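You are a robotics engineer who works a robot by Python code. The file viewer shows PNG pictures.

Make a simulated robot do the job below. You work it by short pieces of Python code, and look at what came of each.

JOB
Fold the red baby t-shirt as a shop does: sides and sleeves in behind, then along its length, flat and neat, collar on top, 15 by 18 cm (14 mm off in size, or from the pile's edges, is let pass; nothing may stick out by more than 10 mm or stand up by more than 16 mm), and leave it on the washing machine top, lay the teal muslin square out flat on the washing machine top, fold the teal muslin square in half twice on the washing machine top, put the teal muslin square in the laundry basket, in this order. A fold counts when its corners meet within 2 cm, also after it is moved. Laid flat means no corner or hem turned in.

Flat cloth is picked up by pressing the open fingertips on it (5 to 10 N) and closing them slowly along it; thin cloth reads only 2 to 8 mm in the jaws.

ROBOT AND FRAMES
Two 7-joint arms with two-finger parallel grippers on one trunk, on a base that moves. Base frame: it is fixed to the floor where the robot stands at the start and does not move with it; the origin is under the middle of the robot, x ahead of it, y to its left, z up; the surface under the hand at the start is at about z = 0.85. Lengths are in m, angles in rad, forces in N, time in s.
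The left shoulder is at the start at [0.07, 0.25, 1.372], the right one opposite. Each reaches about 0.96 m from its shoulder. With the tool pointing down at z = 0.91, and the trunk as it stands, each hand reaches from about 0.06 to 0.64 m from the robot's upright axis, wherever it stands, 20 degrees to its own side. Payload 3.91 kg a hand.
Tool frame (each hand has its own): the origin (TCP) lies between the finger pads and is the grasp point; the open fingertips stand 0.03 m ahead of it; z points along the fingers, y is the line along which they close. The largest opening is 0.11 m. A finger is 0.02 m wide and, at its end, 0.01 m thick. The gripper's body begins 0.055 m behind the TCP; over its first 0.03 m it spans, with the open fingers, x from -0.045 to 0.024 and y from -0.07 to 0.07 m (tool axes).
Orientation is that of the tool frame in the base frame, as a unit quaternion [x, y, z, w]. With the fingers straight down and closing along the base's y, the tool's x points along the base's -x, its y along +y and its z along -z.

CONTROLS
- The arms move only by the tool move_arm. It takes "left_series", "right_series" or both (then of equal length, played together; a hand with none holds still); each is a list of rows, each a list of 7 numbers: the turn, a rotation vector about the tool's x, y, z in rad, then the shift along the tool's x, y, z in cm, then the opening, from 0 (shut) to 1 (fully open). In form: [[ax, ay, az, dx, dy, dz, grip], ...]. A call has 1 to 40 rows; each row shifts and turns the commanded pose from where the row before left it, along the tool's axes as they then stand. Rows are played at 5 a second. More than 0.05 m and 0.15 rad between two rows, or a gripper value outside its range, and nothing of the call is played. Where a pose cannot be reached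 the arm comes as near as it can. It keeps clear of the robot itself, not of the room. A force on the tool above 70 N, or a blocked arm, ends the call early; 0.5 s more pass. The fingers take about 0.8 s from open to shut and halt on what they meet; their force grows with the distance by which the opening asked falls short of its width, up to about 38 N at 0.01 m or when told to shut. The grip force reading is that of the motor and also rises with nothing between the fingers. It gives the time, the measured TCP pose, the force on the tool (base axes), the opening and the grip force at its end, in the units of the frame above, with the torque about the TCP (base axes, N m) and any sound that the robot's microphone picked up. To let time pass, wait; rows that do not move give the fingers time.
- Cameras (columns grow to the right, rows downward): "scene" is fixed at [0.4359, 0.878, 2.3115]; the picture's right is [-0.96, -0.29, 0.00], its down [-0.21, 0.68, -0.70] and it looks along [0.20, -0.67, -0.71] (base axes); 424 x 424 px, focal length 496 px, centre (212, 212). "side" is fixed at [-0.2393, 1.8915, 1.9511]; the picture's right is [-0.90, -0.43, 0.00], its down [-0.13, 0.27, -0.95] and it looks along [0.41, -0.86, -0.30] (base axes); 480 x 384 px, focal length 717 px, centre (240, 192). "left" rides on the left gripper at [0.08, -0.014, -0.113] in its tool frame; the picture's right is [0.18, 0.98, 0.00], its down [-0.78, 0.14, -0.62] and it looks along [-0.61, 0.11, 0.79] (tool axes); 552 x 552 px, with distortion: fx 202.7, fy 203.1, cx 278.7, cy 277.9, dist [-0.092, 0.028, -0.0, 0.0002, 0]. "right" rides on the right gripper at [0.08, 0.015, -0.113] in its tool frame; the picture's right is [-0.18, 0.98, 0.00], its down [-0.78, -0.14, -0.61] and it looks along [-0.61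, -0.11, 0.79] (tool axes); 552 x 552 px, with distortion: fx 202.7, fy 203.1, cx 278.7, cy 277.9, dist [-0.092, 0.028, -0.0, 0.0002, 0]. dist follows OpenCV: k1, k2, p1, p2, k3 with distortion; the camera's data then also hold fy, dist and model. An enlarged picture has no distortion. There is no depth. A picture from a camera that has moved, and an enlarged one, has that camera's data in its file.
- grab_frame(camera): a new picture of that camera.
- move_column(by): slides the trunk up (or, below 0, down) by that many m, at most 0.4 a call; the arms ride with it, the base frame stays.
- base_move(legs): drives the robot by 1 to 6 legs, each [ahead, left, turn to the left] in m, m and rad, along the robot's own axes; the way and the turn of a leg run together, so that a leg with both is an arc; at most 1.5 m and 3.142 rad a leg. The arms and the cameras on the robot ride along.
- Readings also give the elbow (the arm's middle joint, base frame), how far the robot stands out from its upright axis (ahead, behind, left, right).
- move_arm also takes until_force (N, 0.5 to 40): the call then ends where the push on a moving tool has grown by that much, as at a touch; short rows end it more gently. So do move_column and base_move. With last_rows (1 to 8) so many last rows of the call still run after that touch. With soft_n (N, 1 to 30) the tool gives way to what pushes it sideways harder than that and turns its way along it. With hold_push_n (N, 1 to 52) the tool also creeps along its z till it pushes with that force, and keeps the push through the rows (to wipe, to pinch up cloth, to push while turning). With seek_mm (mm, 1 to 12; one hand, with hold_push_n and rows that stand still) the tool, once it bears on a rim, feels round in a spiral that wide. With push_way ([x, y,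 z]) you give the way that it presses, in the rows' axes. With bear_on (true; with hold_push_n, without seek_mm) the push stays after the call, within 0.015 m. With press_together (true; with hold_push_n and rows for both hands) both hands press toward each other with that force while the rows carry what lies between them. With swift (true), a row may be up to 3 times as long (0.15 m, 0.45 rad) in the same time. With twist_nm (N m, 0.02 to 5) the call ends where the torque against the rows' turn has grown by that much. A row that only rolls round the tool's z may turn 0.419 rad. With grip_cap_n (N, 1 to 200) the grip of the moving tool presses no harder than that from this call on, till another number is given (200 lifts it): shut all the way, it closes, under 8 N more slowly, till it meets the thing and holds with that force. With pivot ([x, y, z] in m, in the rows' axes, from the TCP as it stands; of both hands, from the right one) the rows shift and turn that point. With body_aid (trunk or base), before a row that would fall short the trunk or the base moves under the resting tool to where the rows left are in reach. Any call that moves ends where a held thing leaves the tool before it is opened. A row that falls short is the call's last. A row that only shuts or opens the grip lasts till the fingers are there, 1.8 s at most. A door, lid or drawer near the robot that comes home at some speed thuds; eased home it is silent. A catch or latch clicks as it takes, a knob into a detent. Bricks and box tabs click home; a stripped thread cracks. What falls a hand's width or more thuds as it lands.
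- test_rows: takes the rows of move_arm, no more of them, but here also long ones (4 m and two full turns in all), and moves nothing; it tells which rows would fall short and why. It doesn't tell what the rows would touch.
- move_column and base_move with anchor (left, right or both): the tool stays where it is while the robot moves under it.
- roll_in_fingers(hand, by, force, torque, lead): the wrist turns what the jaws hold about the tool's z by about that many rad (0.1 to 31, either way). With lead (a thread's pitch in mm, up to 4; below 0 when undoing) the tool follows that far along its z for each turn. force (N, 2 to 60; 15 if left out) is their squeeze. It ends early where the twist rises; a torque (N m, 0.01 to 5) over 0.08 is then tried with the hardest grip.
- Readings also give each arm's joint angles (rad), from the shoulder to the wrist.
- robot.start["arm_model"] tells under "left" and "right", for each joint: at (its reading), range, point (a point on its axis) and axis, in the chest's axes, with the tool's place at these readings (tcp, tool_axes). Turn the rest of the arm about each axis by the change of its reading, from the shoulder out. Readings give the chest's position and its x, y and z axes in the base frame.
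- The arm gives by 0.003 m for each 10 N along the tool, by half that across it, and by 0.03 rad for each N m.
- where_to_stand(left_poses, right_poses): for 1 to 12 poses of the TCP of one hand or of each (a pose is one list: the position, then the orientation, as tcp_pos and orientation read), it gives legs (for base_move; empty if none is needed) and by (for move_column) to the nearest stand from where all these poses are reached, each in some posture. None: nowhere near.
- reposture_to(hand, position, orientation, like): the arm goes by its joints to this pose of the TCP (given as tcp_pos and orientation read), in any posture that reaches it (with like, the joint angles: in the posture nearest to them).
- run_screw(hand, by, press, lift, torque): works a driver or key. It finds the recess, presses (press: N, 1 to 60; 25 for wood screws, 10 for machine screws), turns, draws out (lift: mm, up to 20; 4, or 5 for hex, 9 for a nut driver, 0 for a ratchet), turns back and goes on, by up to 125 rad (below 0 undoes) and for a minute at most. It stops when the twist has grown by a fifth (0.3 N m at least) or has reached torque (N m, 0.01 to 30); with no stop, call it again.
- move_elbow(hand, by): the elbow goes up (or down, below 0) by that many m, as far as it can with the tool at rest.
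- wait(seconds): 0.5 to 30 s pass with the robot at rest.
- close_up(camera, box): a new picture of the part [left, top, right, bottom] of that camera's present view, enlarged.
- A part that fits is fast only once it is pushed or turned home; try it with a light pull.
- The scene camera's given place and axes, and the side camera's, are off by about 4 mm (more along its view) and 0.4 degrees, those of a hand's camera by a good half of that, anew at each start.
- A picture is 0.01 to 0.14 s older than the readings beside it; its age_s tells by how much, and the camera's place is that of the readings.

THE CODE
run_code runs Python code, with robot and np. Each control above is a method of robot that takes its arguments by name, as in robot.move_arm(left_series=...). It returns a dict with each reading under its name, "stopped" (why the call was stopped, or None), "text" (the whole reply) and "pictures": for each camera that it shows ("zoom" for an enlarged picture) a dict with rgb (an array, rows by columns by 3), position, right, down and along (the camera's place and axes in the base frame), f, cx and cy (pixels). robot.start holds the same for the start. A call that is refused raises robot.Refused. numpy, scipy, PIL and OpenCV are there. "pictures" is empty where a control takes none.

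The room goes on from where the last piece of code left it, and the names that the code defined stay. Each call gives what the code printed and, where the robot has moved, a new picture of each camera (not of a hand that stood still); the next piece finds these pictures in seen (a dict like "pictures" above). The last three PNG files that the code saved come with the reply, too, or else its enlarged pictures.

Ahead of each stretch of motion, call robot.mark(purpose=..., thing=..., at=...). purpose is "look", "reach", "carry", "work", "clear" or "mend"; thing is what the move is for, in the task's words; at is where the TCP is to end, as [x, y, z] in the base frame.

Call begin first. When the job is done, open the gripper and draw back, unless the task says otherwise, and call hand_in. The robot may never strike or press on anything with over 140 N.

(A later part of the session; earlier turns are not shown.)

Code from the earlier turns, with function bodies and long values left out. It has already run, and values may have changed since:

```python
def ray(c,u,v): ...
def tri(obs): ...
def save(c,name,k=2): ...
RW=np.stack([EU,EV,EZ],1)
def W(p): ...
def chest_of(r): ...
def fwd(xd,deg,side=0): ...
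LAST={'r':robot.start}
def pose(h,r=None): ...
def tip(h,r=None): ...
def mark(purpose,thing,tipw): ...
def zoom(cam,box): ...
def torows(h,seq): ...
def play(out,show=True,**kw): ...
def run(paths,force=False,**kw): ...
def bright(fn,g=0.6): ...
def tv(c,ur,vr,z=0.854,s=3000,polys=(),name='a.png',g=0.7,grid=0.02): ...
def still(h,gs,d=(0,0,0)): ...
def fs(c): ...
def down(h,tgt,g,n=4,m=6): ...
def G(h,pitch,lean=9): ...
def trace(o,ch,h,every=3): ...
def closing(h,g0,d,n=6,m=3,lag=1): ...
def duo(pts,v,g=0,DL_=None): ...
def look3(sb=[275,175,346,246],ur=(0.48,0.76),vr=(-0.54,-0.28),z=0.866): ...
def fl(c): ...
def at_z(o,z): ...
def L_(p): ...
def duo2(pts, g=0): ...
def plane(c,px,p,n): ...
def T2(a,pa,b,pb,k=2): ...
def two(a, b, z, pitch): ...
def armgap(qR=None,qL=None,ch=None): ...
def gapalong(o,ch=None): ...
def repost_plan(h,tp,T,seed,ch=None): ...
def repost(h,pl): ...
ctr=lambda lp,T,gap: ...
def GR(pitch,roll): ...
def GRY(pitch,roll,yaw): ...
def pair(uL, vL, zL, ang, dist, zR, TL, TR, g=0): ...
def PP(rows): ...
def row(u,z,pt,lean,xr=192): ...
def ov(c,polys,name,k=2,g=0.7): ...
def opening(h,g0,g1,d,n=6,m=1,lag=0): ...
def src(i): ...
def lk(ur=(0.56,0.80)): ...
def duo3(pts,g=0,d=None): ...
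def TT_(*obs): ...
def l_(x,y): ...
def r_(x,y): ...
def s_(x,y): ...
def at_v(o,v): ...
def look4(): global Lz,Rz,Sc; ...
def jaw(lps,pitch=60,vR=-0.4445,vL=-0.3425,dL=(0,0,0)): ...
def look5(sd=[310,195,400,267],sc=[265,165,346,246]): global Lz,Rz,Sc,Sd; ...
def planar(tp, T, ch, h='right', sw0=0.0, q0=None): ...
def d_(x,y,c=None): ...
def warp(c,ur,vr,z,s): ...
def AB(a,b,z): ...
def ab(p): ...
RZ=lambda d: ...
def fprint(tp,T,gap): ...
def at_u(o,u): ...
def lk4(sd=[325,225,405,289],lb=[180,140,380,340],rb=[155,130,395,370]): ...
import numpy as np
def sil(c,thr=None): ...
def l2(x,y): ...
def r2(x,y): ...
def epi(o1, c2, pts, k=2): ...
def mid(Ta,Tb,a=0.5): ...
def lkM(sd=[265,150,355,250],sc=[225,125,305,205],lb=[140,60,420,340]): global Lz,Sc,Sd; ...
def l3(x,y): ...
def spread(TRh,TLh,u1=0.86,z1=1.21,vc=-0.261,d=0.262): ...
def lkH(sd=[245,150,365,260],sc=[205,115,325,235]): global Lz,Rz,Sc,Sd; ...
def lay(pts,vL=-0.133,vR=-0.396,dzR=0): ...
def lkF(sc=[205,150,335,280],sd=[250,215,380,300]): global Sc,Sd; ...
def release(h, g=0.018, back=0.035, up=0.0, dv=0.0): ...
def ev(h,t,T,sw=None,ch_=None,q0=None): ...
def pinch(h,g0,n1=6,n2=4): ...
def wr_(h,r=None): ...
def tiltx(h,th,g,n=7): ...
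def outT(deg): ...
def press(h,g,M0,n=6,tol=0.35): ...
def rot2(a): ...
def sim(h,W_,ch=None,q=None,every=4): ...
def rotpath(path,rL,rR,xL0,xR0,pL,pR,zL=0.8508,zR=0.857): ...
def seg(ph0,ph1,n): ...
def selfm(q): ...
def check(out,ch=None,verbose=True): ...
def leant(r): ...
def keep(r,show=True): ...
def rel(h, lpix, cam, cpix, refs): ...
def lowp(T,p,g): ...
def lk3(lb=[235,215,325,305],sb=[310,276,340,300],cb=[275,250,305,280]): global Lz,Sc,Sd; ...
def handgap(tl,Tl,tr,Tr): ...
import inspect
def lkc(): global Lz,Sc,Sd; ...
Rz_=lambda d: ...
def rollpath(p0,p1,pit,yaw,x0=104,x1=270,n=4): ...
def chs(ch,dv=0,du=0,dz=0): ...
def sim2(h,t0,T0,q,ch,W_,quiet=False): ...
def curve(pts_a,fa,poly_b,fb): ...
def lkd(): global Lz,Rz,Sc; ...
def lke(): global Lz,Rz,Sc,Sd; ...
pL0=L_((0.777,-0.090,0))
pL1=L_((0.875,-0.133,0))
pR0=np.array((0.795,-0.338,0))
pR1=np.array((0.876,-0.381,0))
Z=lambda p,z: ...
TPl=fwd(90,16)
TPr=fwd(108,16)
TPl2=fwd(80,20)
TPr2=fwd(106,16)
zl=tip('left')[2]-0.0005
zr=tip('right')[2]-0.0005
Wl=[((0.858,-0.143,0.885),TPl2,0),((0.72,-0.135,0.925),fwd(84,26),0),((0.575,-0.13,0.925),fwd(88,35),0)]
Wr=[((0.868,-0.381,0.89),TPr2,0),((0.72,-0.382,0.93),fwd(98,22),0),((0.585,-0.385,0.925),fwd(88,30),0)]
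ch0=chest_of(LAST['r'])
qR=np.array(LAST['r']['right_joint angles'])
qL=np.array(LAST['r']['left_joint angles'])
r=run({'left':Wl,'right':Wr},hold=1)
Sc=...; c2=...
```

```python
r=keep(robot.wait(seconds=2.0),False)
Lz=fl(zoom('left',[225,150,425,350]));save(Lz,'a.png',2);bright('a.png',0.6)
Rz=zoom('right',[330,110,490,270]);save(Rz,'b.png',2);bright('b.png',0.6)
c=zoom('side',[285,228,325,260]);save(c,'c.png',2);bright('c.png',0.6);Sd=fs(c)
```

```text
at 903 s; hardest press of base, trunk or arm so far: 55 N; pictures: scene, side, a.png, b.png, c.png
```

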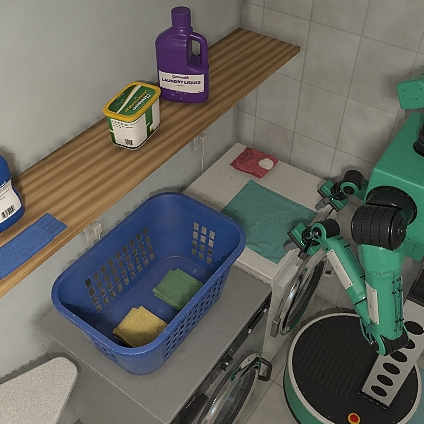

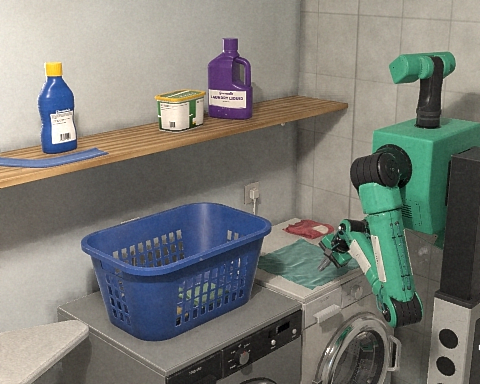

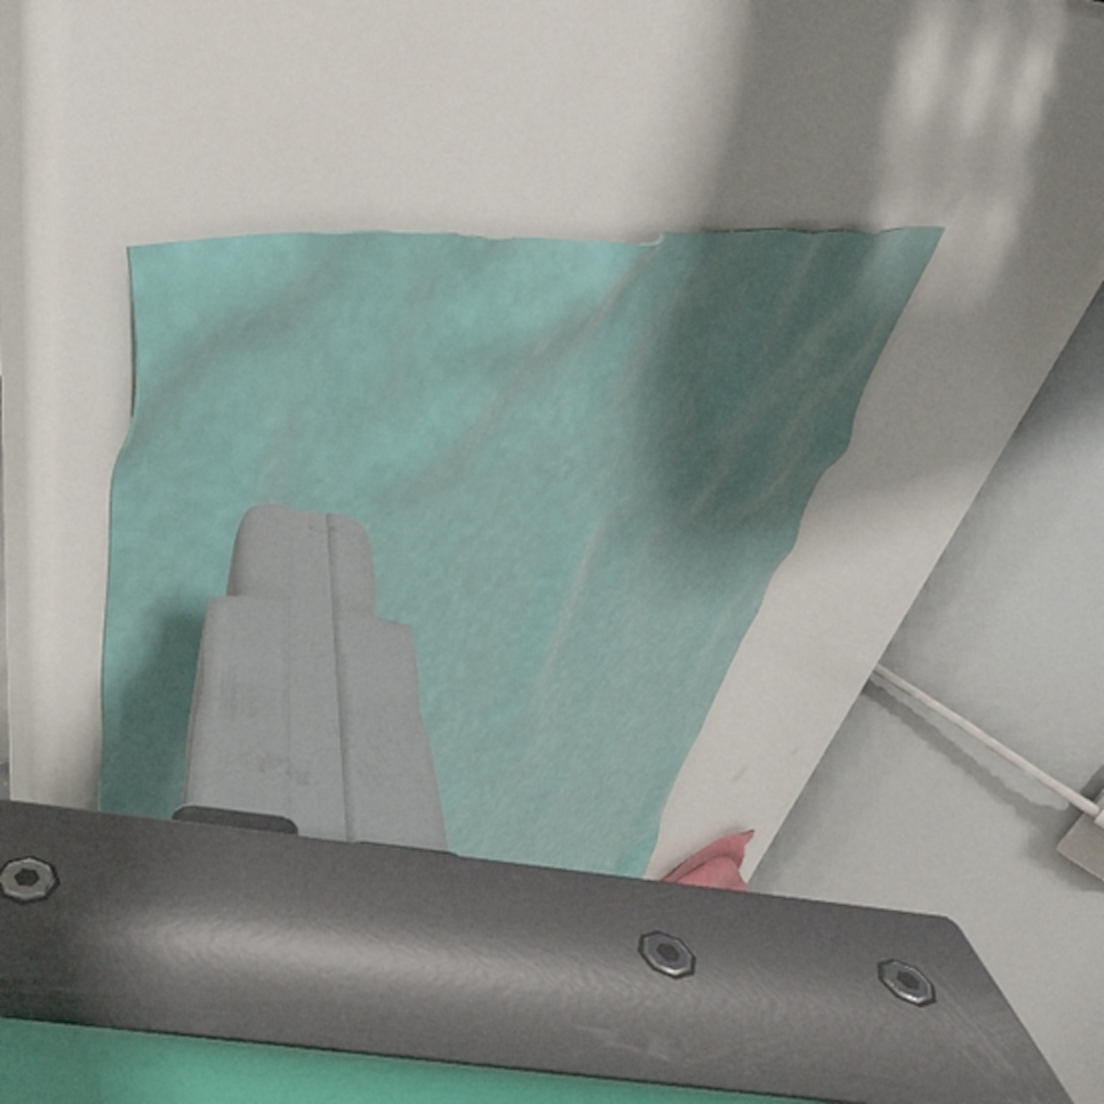

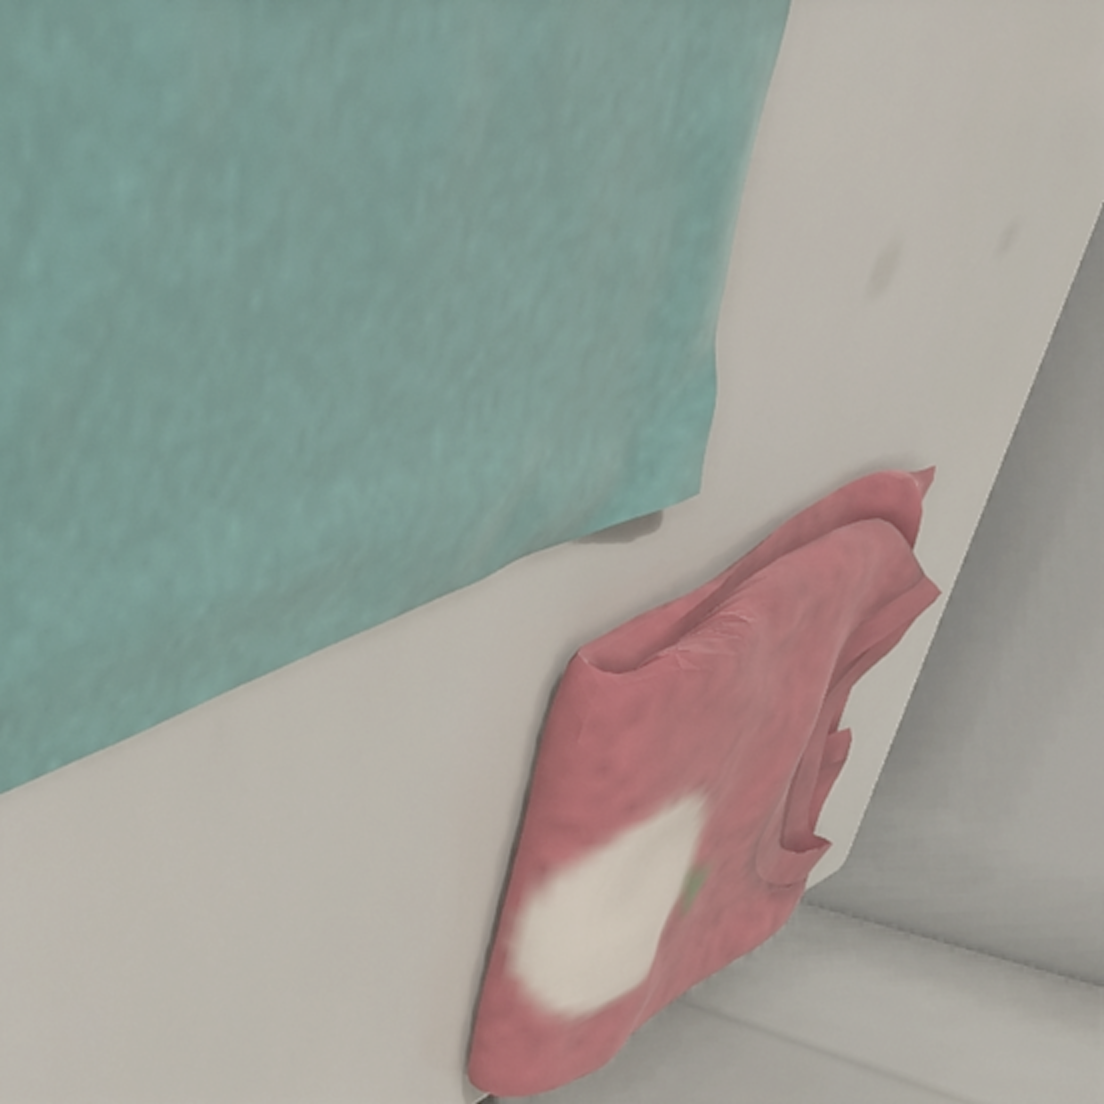

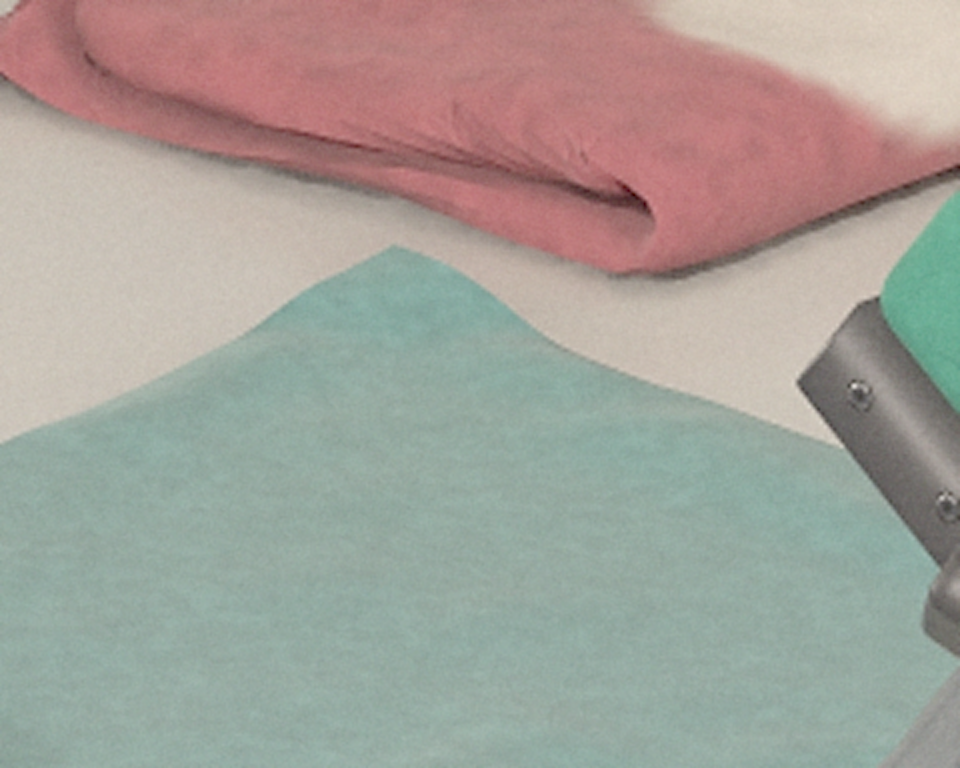

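```python
P,e=tri([r2(699,493),d_(395,245)]);print('FR',W(P).round(4),np.round(np.array(e)*1000,1))
def onz(t,z):
    o,d=ray(*t) if False else (None,None)
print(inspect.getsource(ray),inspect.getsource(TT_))
```

```text
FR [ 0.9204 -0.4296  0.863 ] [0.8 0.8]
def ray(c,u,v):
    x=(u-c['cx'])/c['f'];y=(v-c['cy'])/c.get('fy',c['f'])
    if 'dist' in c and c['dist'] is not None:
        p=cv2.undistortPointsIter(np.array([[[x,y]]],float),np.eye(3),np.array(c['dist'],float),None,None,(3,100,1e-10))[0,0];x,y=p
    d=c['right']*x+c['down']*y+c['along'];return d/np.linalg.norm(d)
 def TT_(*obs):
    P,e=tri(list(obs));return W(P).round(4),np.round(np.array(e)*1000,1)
at 903 s; hardest press of base, trunk or arm so far: 55 N; pictures: none, as the robot has not moved
```

```python
def onz(t,z):
    c=t[0];d=RW.T@ray(*t);o=W(c['position']);return o+d*(z-o[2])/d[2]
NL=onz(l2(127,246),0.856);FL=onz(l2(944,227),0.856);print('NL',NL.round(4),'FL',FL.round(4))
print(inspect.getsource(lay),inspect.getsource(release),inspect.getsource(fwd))
ch0=chest_of(LAST['r']);qR=np.array(LAST['r']['right_joint angles']);qL=np.array(LAST['r']['left_joint angles'])
for xd,pe in ((90,-10),(100,-10)):
    Wr=[((0.635,-0.385,0.86),fwd(90,28),0),((0.60,-0.385,0.86),fwd(90,28),0),((0.55,-0.40,0.885),fwd(90,50),0),((0.53,-0.402,0.86),fwd(90,60),0),((0.575,-0.402,0.84),fwd(90,60),0),((0.57,-0.402,0.87),fwd(90,57),0),((0.63,-0.405,0.94),fwd(xd,35),0),((0.72,-0.41,1.01),fwd(xd,20),0),((0.80,-0.412,0.95),fwd(xd,5),0),((0.87,-0.415,0.88),fwd(xd,pe),0)]
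    sim2('right',tip('right'),pose('right')[1],qR,ch0,Wr)
Wl=[((0.627,-0.125,0.853),fwd(88,28),0),((0.592,-0.125,0.853),fwd(88,28),0),((0.54,-0.11,0.88),fwd(90,55),0),((0.52,-0.107,0.85),fwd(90,68),0),((0.565,-0.107,0.84),fwd(90,68),0),((0.56,-0.107,0.865),fwd(90,62),0),((0.62,-0.108,0.935),fwd(88,35),0),((0.712,-0.11,1.005),fwd(85,20),0),((0.792,-0.112,0.945),fwd(85,5),0),((0.862,-0.113,0.875),fwd(85,-10),0)]
sim2('left',tip('left'),pose('left')[1],qL,ch0,Wl)
```

```text
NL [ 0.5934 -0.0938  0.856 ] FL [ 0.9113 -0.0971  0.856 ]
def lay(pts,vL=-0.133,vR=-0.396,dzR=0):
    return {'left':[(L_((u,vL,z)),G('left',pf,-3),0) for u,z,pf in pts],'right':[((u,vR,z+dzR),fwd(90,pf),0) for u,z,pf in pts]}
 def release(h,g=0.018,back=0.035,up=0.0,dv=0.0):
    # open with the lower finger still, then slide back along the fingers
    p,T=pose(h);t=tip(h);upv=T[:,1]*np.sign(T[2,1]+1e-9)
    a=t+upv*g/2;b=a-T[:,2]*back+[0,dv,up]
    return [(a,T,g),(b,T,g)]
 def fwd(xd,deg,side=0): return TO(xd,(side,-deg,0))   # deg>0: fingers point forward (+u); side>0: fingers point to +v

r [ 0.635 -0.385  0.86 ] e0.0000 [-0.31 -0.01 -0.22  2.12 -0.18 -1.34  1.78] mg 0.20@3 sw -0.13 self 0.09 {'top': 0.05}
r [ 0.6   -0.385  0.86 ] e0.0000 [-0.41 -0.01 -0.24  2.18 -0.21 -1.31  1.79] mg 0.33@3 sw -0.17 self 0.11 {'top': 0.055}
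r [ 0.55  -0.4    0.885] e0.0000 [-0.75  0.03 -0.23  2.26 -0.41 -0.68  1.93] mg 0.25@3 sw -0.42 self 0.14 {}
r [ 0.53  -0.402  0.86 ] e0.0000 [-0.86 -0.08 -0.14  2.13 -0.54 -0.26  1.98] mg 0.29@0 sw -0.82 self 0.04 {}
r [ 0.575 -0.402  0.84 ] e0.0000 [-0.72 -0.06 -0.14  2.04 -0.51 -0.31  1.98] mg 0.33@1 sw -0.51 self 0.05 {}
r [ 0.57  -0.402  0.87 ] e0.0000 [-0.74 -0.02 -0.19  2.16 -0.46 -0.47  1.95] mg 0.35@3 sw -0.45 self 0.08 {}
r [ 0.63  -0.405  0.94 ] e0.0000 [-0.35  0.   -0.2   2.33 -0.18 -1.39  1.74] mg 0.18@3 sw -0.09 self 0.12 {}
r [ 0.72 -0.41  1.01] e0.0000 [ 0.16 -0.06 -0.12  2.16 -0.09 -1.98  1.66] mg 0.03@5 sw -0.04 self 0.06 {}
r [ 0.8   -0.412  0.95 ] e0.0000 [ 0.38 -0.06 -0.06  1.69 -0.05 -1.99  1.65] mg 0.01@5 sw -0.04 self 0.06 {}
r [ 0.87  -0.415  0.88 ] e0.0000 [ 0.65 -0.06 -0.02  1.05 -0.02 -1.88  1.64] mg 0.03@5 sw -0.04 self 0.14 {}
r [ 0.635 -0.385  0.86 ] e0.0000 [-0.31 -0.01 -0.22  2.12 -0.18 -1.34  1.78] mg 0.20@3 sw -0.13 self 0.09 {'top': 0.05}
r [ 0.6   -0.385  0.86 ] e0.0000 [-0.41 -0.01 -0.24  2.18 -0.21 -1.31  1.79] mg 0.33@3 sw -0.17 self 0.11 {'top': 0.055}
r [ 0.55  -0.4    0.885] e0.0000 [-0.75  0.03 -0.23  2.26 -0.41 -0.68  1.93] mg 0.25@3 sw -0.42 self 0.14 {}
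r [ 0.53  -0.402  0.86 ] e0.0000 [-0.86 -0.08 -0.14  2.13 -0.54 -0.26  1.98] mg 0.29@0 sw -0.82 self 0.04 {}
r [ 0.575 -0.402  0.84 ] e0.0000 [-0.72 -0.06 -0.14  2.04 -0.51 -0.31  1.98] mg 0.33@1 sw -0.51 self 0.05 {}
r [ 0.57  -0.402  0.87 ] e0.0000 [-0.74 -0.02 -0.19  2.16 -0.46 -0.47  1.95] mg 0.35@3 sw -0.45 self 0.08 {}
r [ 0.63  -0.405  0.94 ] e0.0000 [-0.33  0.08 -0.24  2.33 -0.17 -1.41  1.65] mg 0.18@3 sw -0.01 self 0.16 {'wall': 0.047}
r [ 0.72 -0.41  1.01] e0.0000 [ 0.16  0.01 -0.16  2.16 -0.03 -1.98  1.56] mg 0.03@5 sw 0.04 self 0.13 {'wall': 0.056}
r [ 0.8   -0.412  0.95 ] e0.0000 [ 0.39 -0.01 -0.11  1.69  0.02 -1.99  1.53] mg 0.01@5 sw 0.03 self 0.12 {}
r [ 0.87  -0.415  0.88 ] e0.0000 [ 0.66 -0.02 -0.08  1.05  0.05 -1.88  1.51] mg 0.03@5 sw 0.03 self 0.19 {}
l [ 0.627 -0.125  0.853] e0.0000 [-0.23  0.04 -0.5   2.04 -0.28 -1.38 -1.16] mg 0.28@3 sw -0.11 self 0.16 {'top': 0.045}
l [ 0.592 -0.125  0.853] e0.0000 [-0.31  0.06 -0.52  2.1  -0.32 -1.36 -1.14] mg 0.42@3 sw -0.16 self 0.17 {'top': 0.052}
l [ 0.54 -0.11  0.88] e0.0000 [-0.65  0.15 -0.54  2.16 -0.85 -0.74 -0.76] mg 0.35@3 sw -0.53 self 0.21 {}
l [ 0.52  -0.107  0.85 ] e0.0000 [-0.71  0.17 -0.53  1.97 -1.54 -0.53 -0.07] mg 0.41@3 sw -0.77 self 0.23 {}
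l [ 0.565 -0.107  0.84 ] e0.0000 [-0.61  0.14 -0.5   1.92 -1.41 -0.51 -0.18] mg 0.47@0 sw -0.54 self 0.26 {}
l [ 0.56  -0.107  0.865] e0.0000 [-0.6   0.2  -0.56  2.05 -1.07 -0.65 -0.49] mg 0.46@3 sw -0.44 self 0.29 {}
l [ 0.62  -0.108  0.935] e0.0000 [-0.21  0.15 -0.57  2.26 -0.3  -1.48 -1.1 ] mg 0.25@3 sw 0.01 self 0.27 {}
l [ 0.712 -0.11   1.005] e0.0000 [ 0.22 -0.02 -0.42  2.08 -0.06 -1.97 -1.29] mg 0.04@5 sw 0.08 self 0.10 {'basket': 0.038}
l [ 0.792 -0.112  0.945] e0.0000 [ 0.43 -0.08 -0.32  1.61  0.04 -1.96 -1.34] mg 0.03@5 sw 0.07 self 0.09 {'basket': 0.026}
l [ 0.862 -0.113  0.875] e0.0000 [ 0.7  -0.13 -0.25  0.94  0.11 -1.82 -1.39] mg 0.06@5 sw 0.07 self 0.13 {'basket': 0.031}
at 903 s; hardest press of base, trunk or arm so far: 55 N; pictures: none, as the robot has not moved
```

```python
TSl=fwd(88,26);TSr=fwd(92,26)
mark('reach','teal muslin square',(0.628,-0.132,0.853))
r=run({'left':[((0.618,-0.131,0.875),TSl,0),((0.628,-0.132,0.8525),TSl,0)],'right':[((0.626,-0.384,0.882),TSr,0),((0.636,-0.385,0.8595),TSr,0)]},step=0.015,hold=1)
r=play({'left':still('left',[0]*2),'right':still('right',[0]*2)},hold_push_n=6)
mark('work','teal muslin square',(0.597,-0.132,0.853))
tl,tr=tip('left'),tip('right')
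r=run({'left':[(tl+(-0.031,0,-0.0005),TSl,0)],'right':[(tr+(-0.031,0,-0.0005),TSr,0)]},step=0.008,hold=1,hold_push_n=6)
Lz=fl(zoom('left',[170,140,330,300]));save(Lz,'a.png',2);bright('a.png',0.6)
Rz=zoom('right',[170,160,330,320]);save(Rz,'b.png',2);bright('b.png',0.6)
c=zoom('side',[295,245,385,317]);save(c,'c.png',2);bright('c.png',0.6);Sd=fs(c)
```

```text
chk left 9 err 0.0000 marg [0.81 0.41 1.98 0.25 2.44 0.53 1.82] end sw -0.12 {'top': 0.047}
 chk right 9 err 0.0000 marg [0.74 0.37 2.31 0.17 2.62 0.55 1.21] end sw -0.11 {'top': 0.052}
t 904.6 stopped None stand [ 0.2101 -0.2248  0.0236  1.3691]
  left tip [ 0.6279 -0.1322  0.8548] z [ 0.44 -0.   -0.9 ] x [0.03 1.   0.01] F [-0.4  0.4  6.2] gap 0.0 gf 29.6
     q [-0.22  0.01 -0.49  2.04 -0.28 -1.42 -1.18] elb [0.202 0.023 0.975] sw -0.13 {'top': 0.05}
  right tip [ 0.6362 -0.3852  0.8611] z [ 0.44  0.   -0.9 ] x [-0.03  1.   -0.01] F [0.7 0.  3. ] gap 0.0 gf 29.9
     q [-0.3  -0.01 -0.22  2.13 -0.18 -1.38  1.75] elb [ 0.184 -0.464  0.982] sw -0.12 {'wall': 0.08, 'top': 0.055}
t 905.2 stopped None stand [ 0.2101 -0.2248  0.0236  1.3688]
  left tip [ 0.6279 -0.1322  0.8548] z [ 0.44 -0.   -0.9 ] x [0.03 1.   0.01] F [-0.5  0.2  6.8] gap 0.0 gf 29.9
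     q [-0.22  0.01 -0.49  2.04 -0.28 -1.42 -1.18] elb [0.202 0.023 0.975] sw -0.13 {'top': 0.051}
  right tip [ 0.6363 -0.3853  0.861 ] z [ 0.44  0.   -0.9 ] x [-0.03  1.   -0.01] F [-0.5  0.6  6.1] gap 0.0 gf 29.2
     q [-0.3  -0.01 -0.22  2.13 -0.18 -1.38  1.75] elb [ 0.184 -0.464  0.981] sw -0.12 {'top': 0.055}
 chk left 6 err 0.0000 marg [0.87 0.41 2.05 0.43 2.55 0.59 1.83] end sw -0.17 {'top': 0.05}
 chk right 6 err 0.0000 marg [0.78 0.39 2.33 0.34 2.67 0.62 1.25] end sw -0.14 {'top': 0.054}
t 906.7 stopped None stand [ 0.2102 -0.2248  0.0236  1.3689]
  left tip [ 0.6003 -0.1321  0.8549] z [ 0.45 -0.   -0.89] x [0.03 1.   0.01] F [ 3.   0.1 15.5] gap 0.0 gf 29.7
     q [-0.28  0.04 -0.52  2.08 -0.31 -1.4  -1.16] elb [0.177 0.031 0.98 ] sw -0.16 {'top': 0.062}
  right tip [ 0.609  -0.3854  0.861 ] z [ 0.45  0.01 -0.89] x [-0.04  1.   -0.01] F [ 2.9 -0.1 15.1] gap 0.0 gf 29.4
     q [-0.38 -0.01 -0.23  2.17 -0.19 -1.35  1.75] elb [ 0.155 -0.467  0.99 ] sw -0.15 {'top': 0.063}
at 907 s; hardest press of base, trunk or arm so far: 55 N; pictures: scene, right, left, side, a.png, b.png, c.png
```

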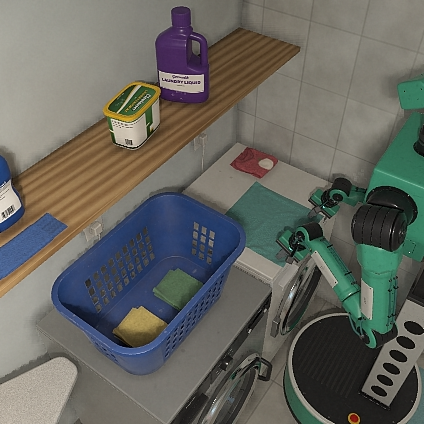

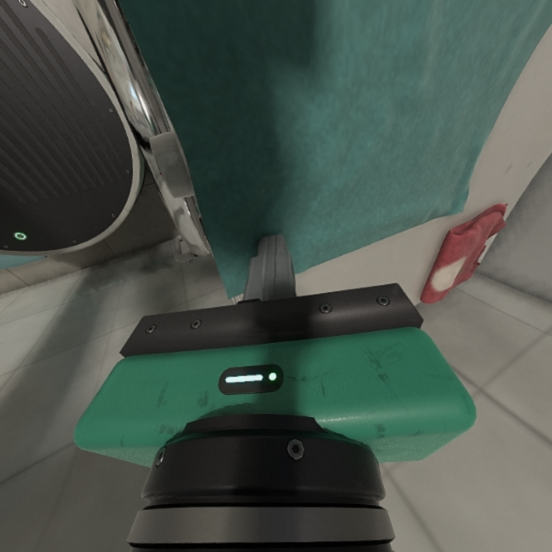

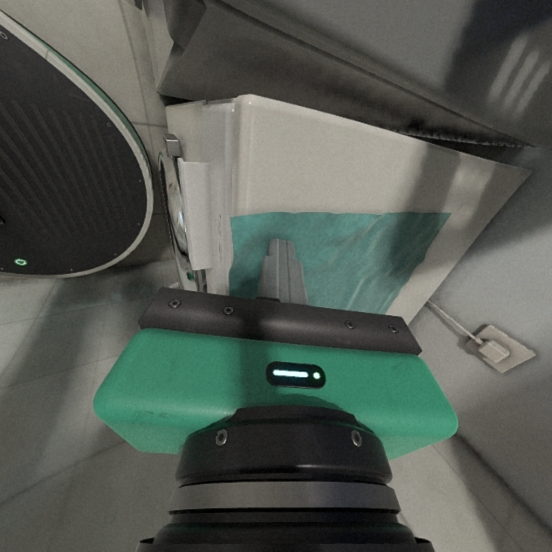

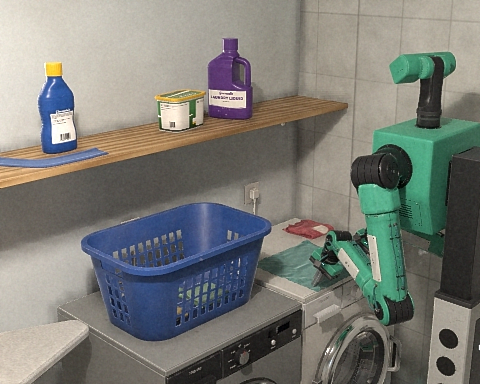

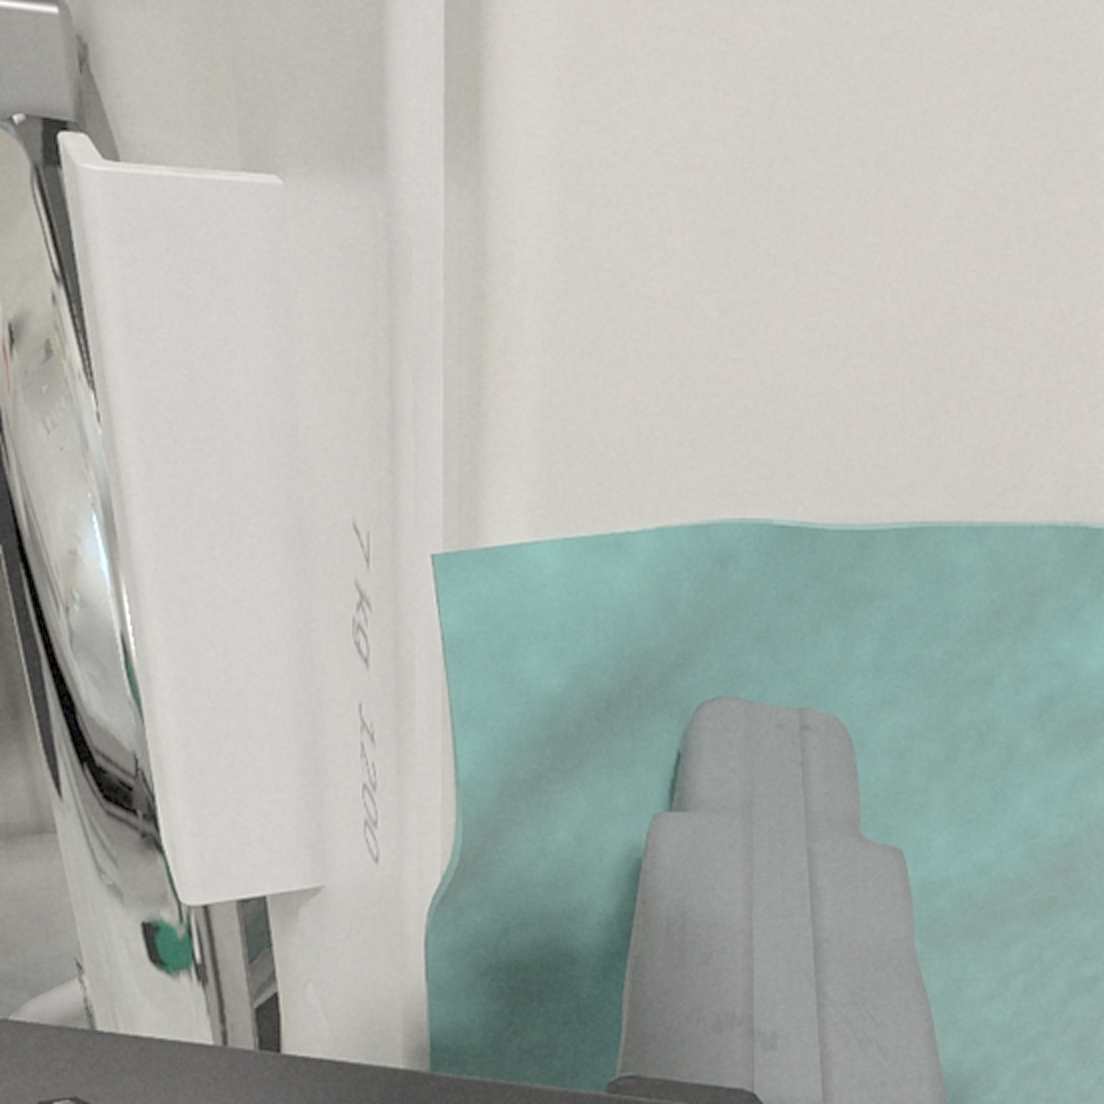

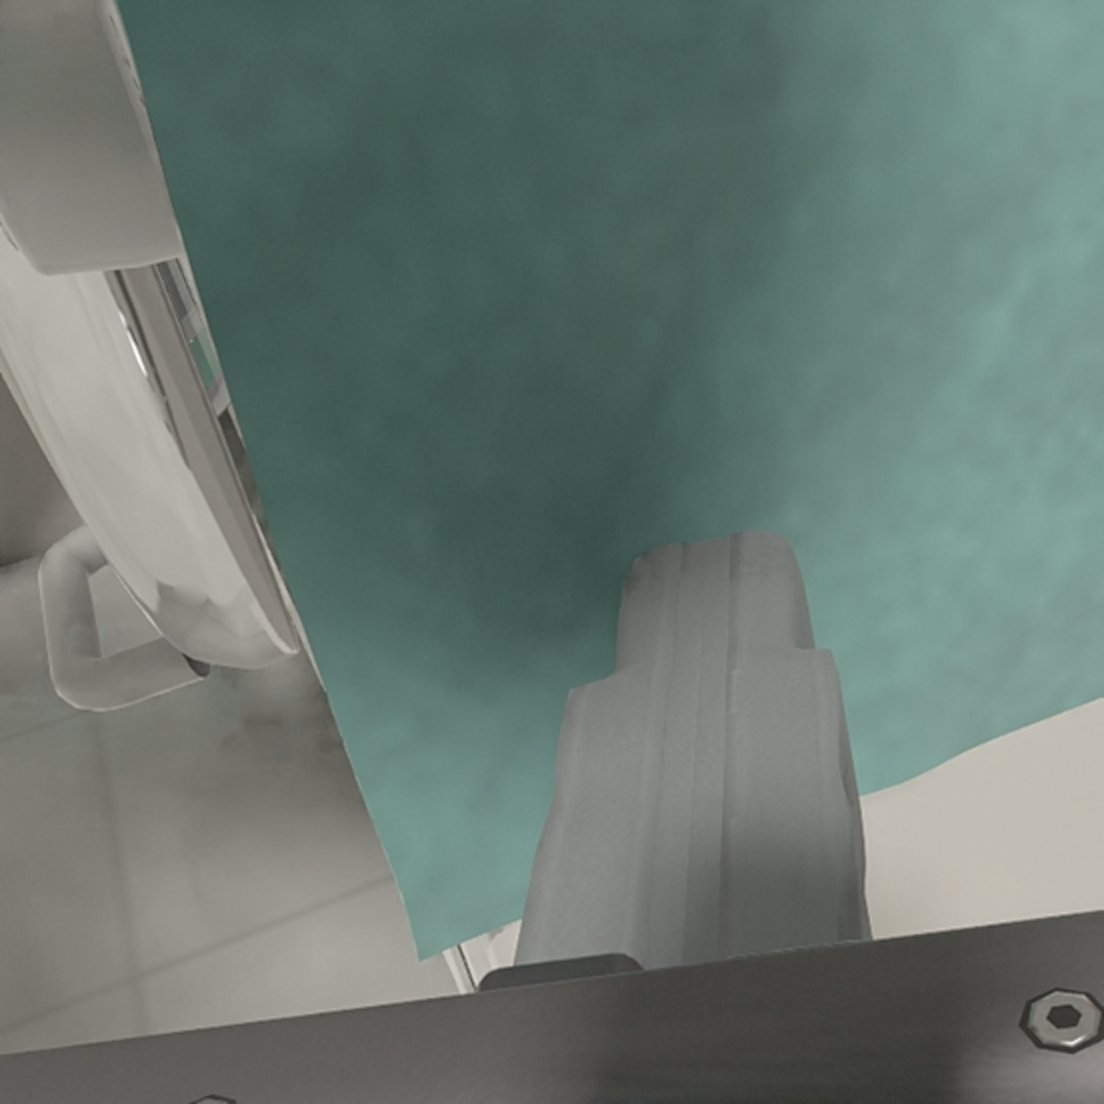

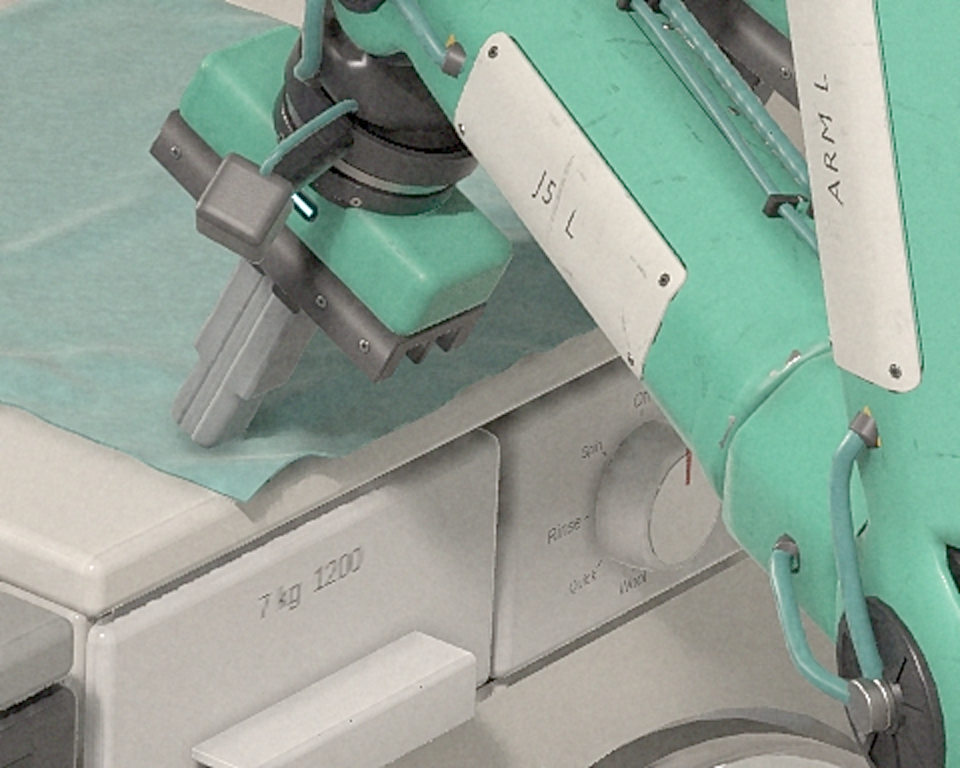

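```python
tl,tr=tip('left'),tip('right')
r=run({'left':[(tl+(-0.0085,0,-0.0005),TSl,0)],'right':[(tr+(-0.0075,0,-0.0005),TSr,0)]},step=0.005,hold=1)
Lz=fl(zoom('left',[170,140,330,300]));save(Lz,'a.png',2);bright('a.png',0.6)
Rz=zoom('right',[170,170,330,330]);save(Rz,'b.png',2);bright('b.png',0.6)
c=zoom('side',[300,268,350,308]);save(c,'c.png',2);bright('c.png',0.6);Sd=fs(c)
```

```text
chk left 4 err 0.0000 marg [0.86 0.44 2.04 0.43 2.55 0.6  1.85] end sw -0.17 {'top': 0.061}
 chk right 4 err 0.0000 marg [0.77 0.39 2.33 0.34 2.67 0.64 1.25] end sw -0.15 {'top': 0.062}
t 907.7 stopped None stand [ 0.2101 -0.2248  0.0236  1.3689]
  left tip [ 0.5912 -0.1323  0.8546] z [ 0.44 -0.   -0.9 ] x [0.03 1.   0.01] F [ 2.6 -0.2 14.7] gap 0.0 gf 29.5
     q [-0.3   0.04 -0.52  2.1  -0.32 -1.41 -1.15] elb [0.17  0.032 0.982] sw -0.17 {'top': 0.067}
  right tip [ 0.6014 -0.3852  0.8609] z [ 0.44 -0.   -0.9 ] x [-0.02  1.   -0.01] F [ 3.  -0.9 15.3] gap 0.0 gf 29.7
     q [-0.39 -0.02 -0.23  2.18 -0.2  -1.36  1.75] elb [ 0.149 -0.464  0.992] sw -0.17 {'top': 0.067}
at 908 s; hardest press of base, trunk or arm so far: 55 N; pictures: scene, right, left, side, a.png, b.png, c.png
```

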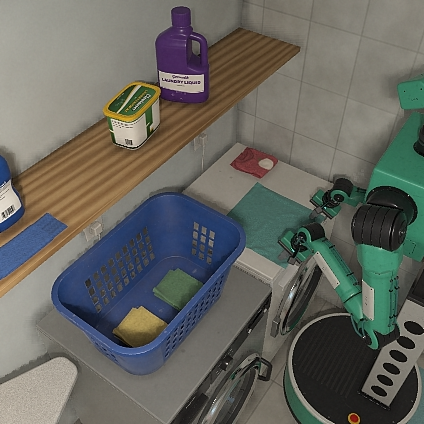

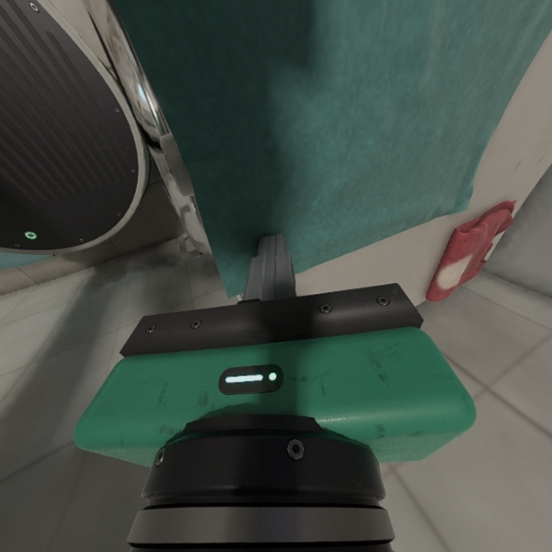

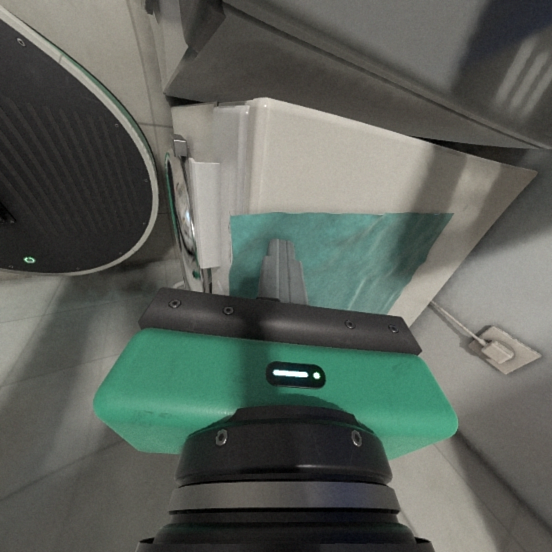

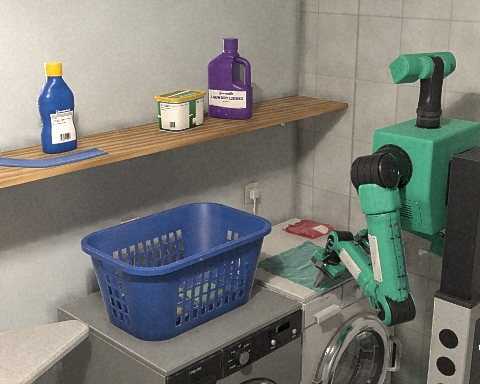

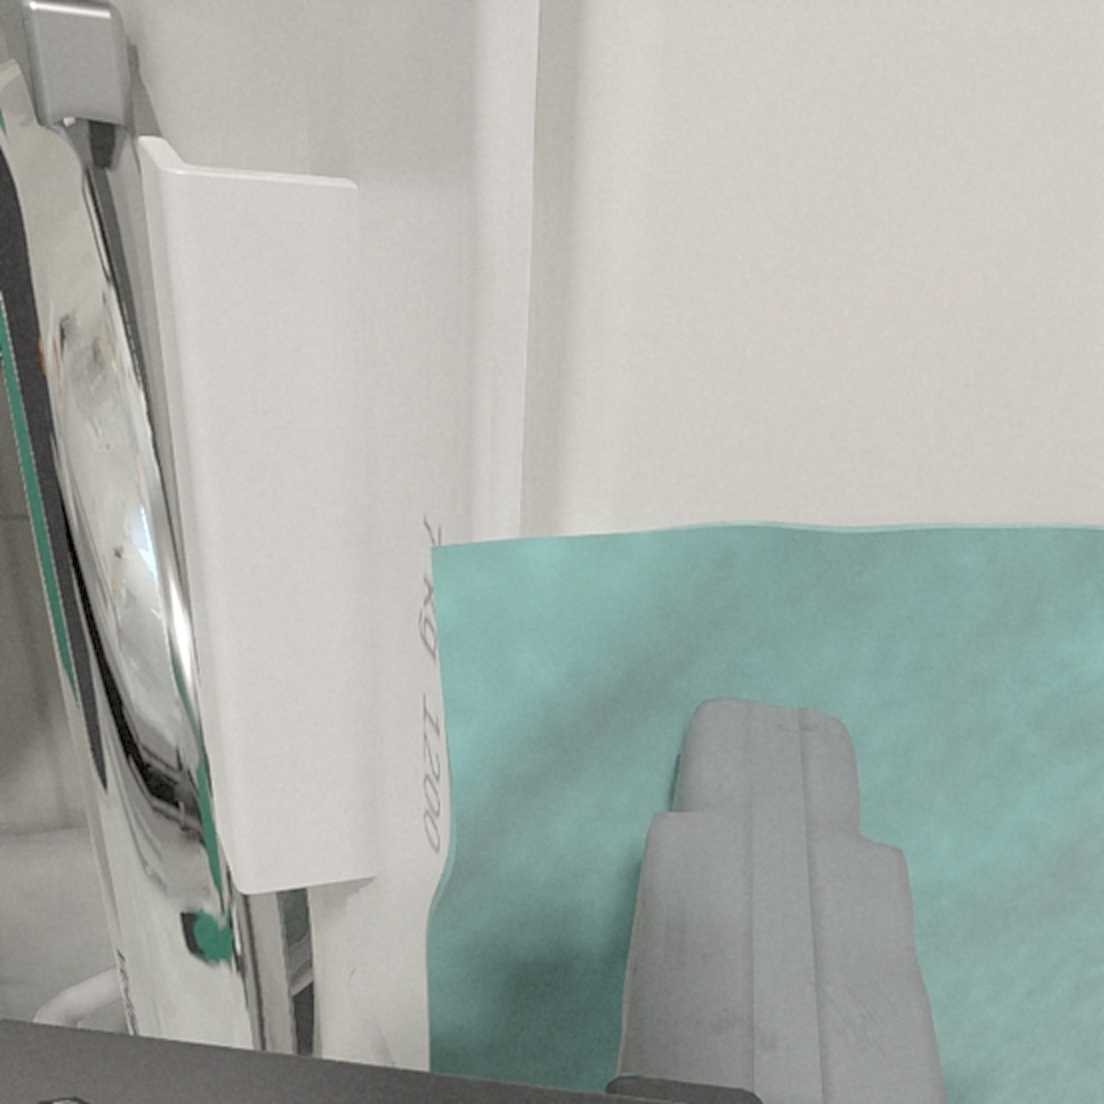

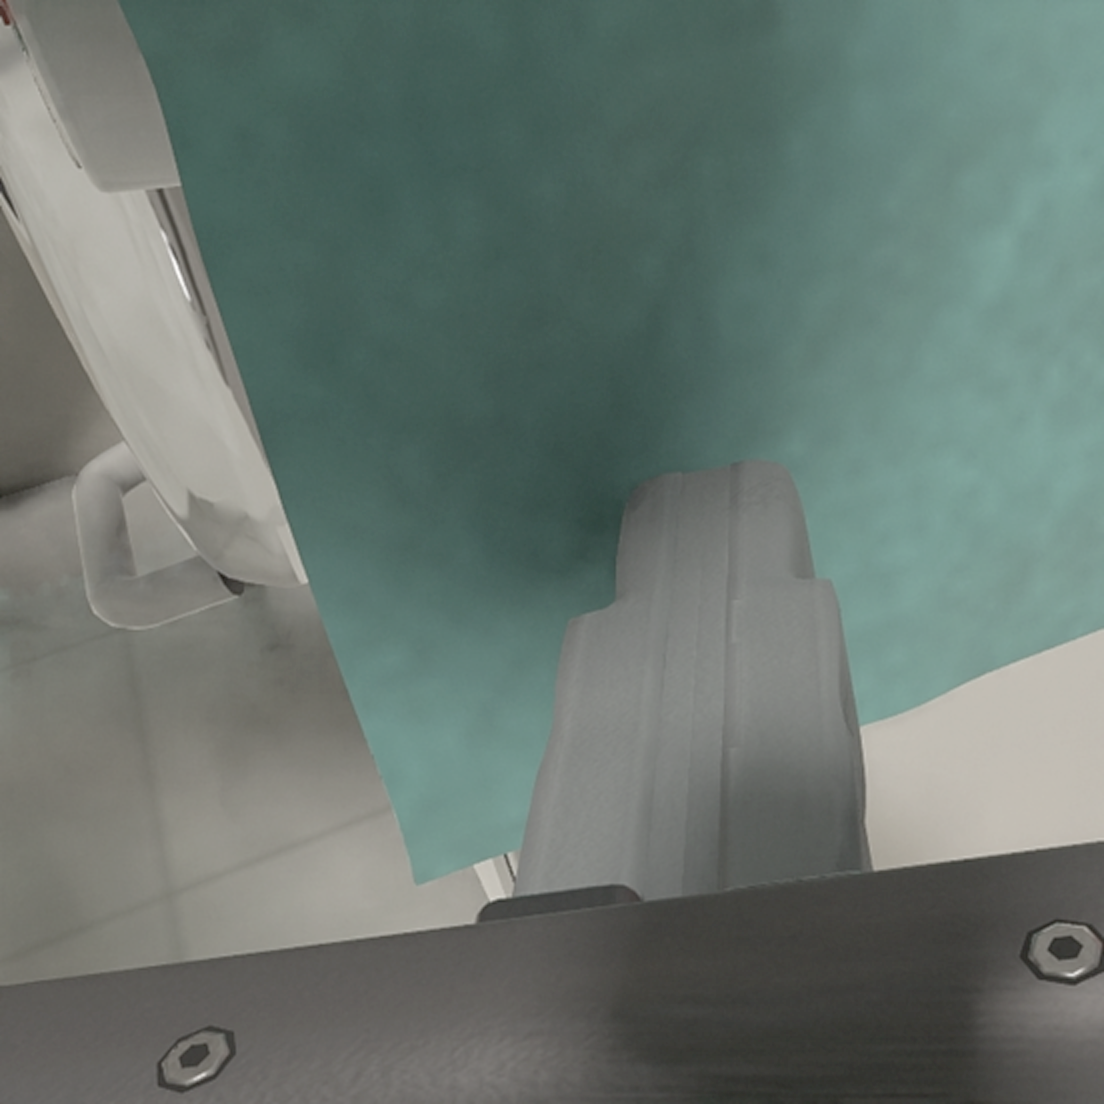

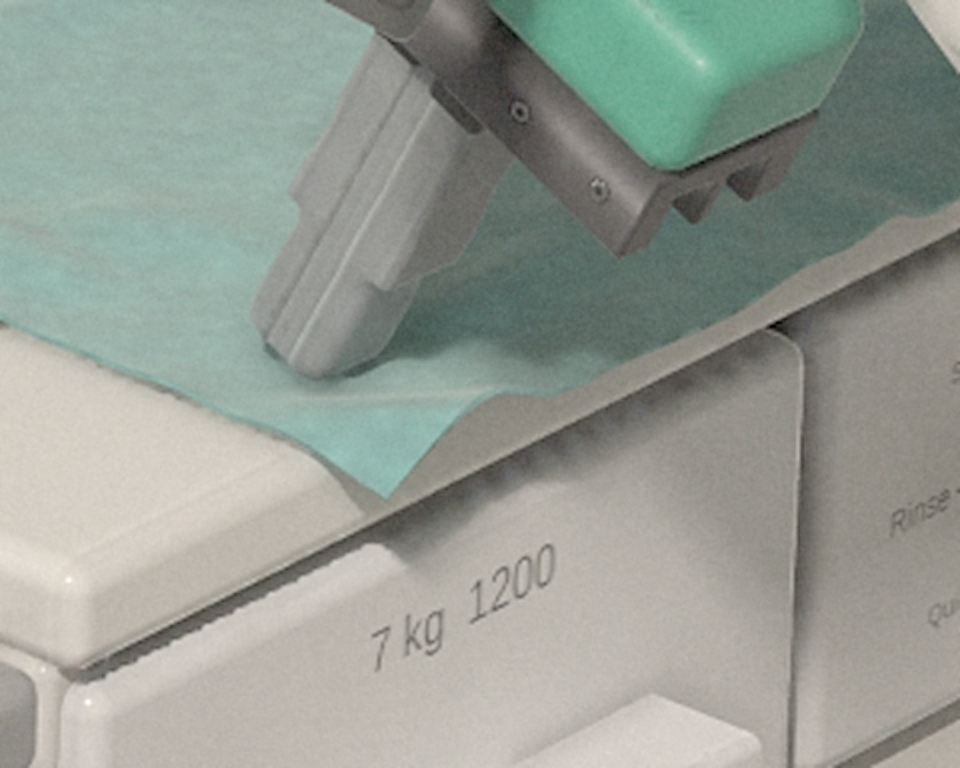

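```python
TCl=fwd(90,68);TCr=fwd(92,58)
mark('reach','teal muslin square',(0.565,-0.116,0.85))
Wl=[((0.585,-0.130,0.872),fwd(88,30),0),((0.540,-0.122,0.888),fwd(90,52),0.02),lowp(TCl,(0.520,-0.117,0.848),0.042),lowp(TCl,(0.535,-0.116,0.836),0.045)]
Wr=[((0.595,-0.387,0.878),fwd(92,30),0),((0.550,-0.396,0.895),fwd(92,46),0.02),lowp(TCr,(0.522,-0.402,0.860),0.042),lowp(TCr,(0.538,-0.402,0.846),0.045)]
r=run({'left':Wl,'right':Wr},step=0.02,hold=1)
def lk2h(lb=[190,170,350,330],rb=[190,170,350,330]):
    global Lz,Rz,Sc
    Lz=fl(zoom('left',lb));save(Lz,'a.png',2);bright('a.png',0.6)
    Rz=zoom('right',rb);save(Rz,'b.png',2);bright('b.png',0.6)
    c=zoom('scene',[262,195,342,275]);save(c,'c.png',2);bright('c.png',0.6);Sc=fs(c)
if r: lk2h()
```

```text
chk left 11 err 0.0000 marg [0.46 0.45 1.96 0.31 1.42 0.62 1.86] end sw -0.62 {}
 chk right 11 err 0.0000 marg [0.31 0.37 2.3  0.2  2.34 0.67 1.04] end sw -0.58 {'wall': 0.062}
t 911.1 stopped None stand [ 0.2101 -0.2248  0.0236  1.3687]
  left tip [ 0.5425 -0.1157  0.8519] z [ 0.92 -0.   -0.4 ] x [0.01 1.   0.  ] F [ 0.4 -0.2 -0.1] gap 0.0435 gf 0.0
     q [-0.7   0.09 -0.48  1.97 -1.42 -0.46 -0.25] elb [0.028 0.049 1.052] sw -0.75 {}
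  right tip [ 0.5481 -0.4011  0.8584] z [ 0.84  0.   -0.55] x [-0.02  1.   -0.03] F [-0.5 -1.6 -0.4] gap 0.0452 gf 0.1
     q [-0.79 -0.01 -0.19  2.14 -0.53 -0.4   1.98] elb [ 0.012 -0.468  1.075] sw -0.57 {}
at 911 s; hardest press of base, trunk or arm so far: 55 N; pictures: scene, right, left, side, a.png, b.png, c.png
```

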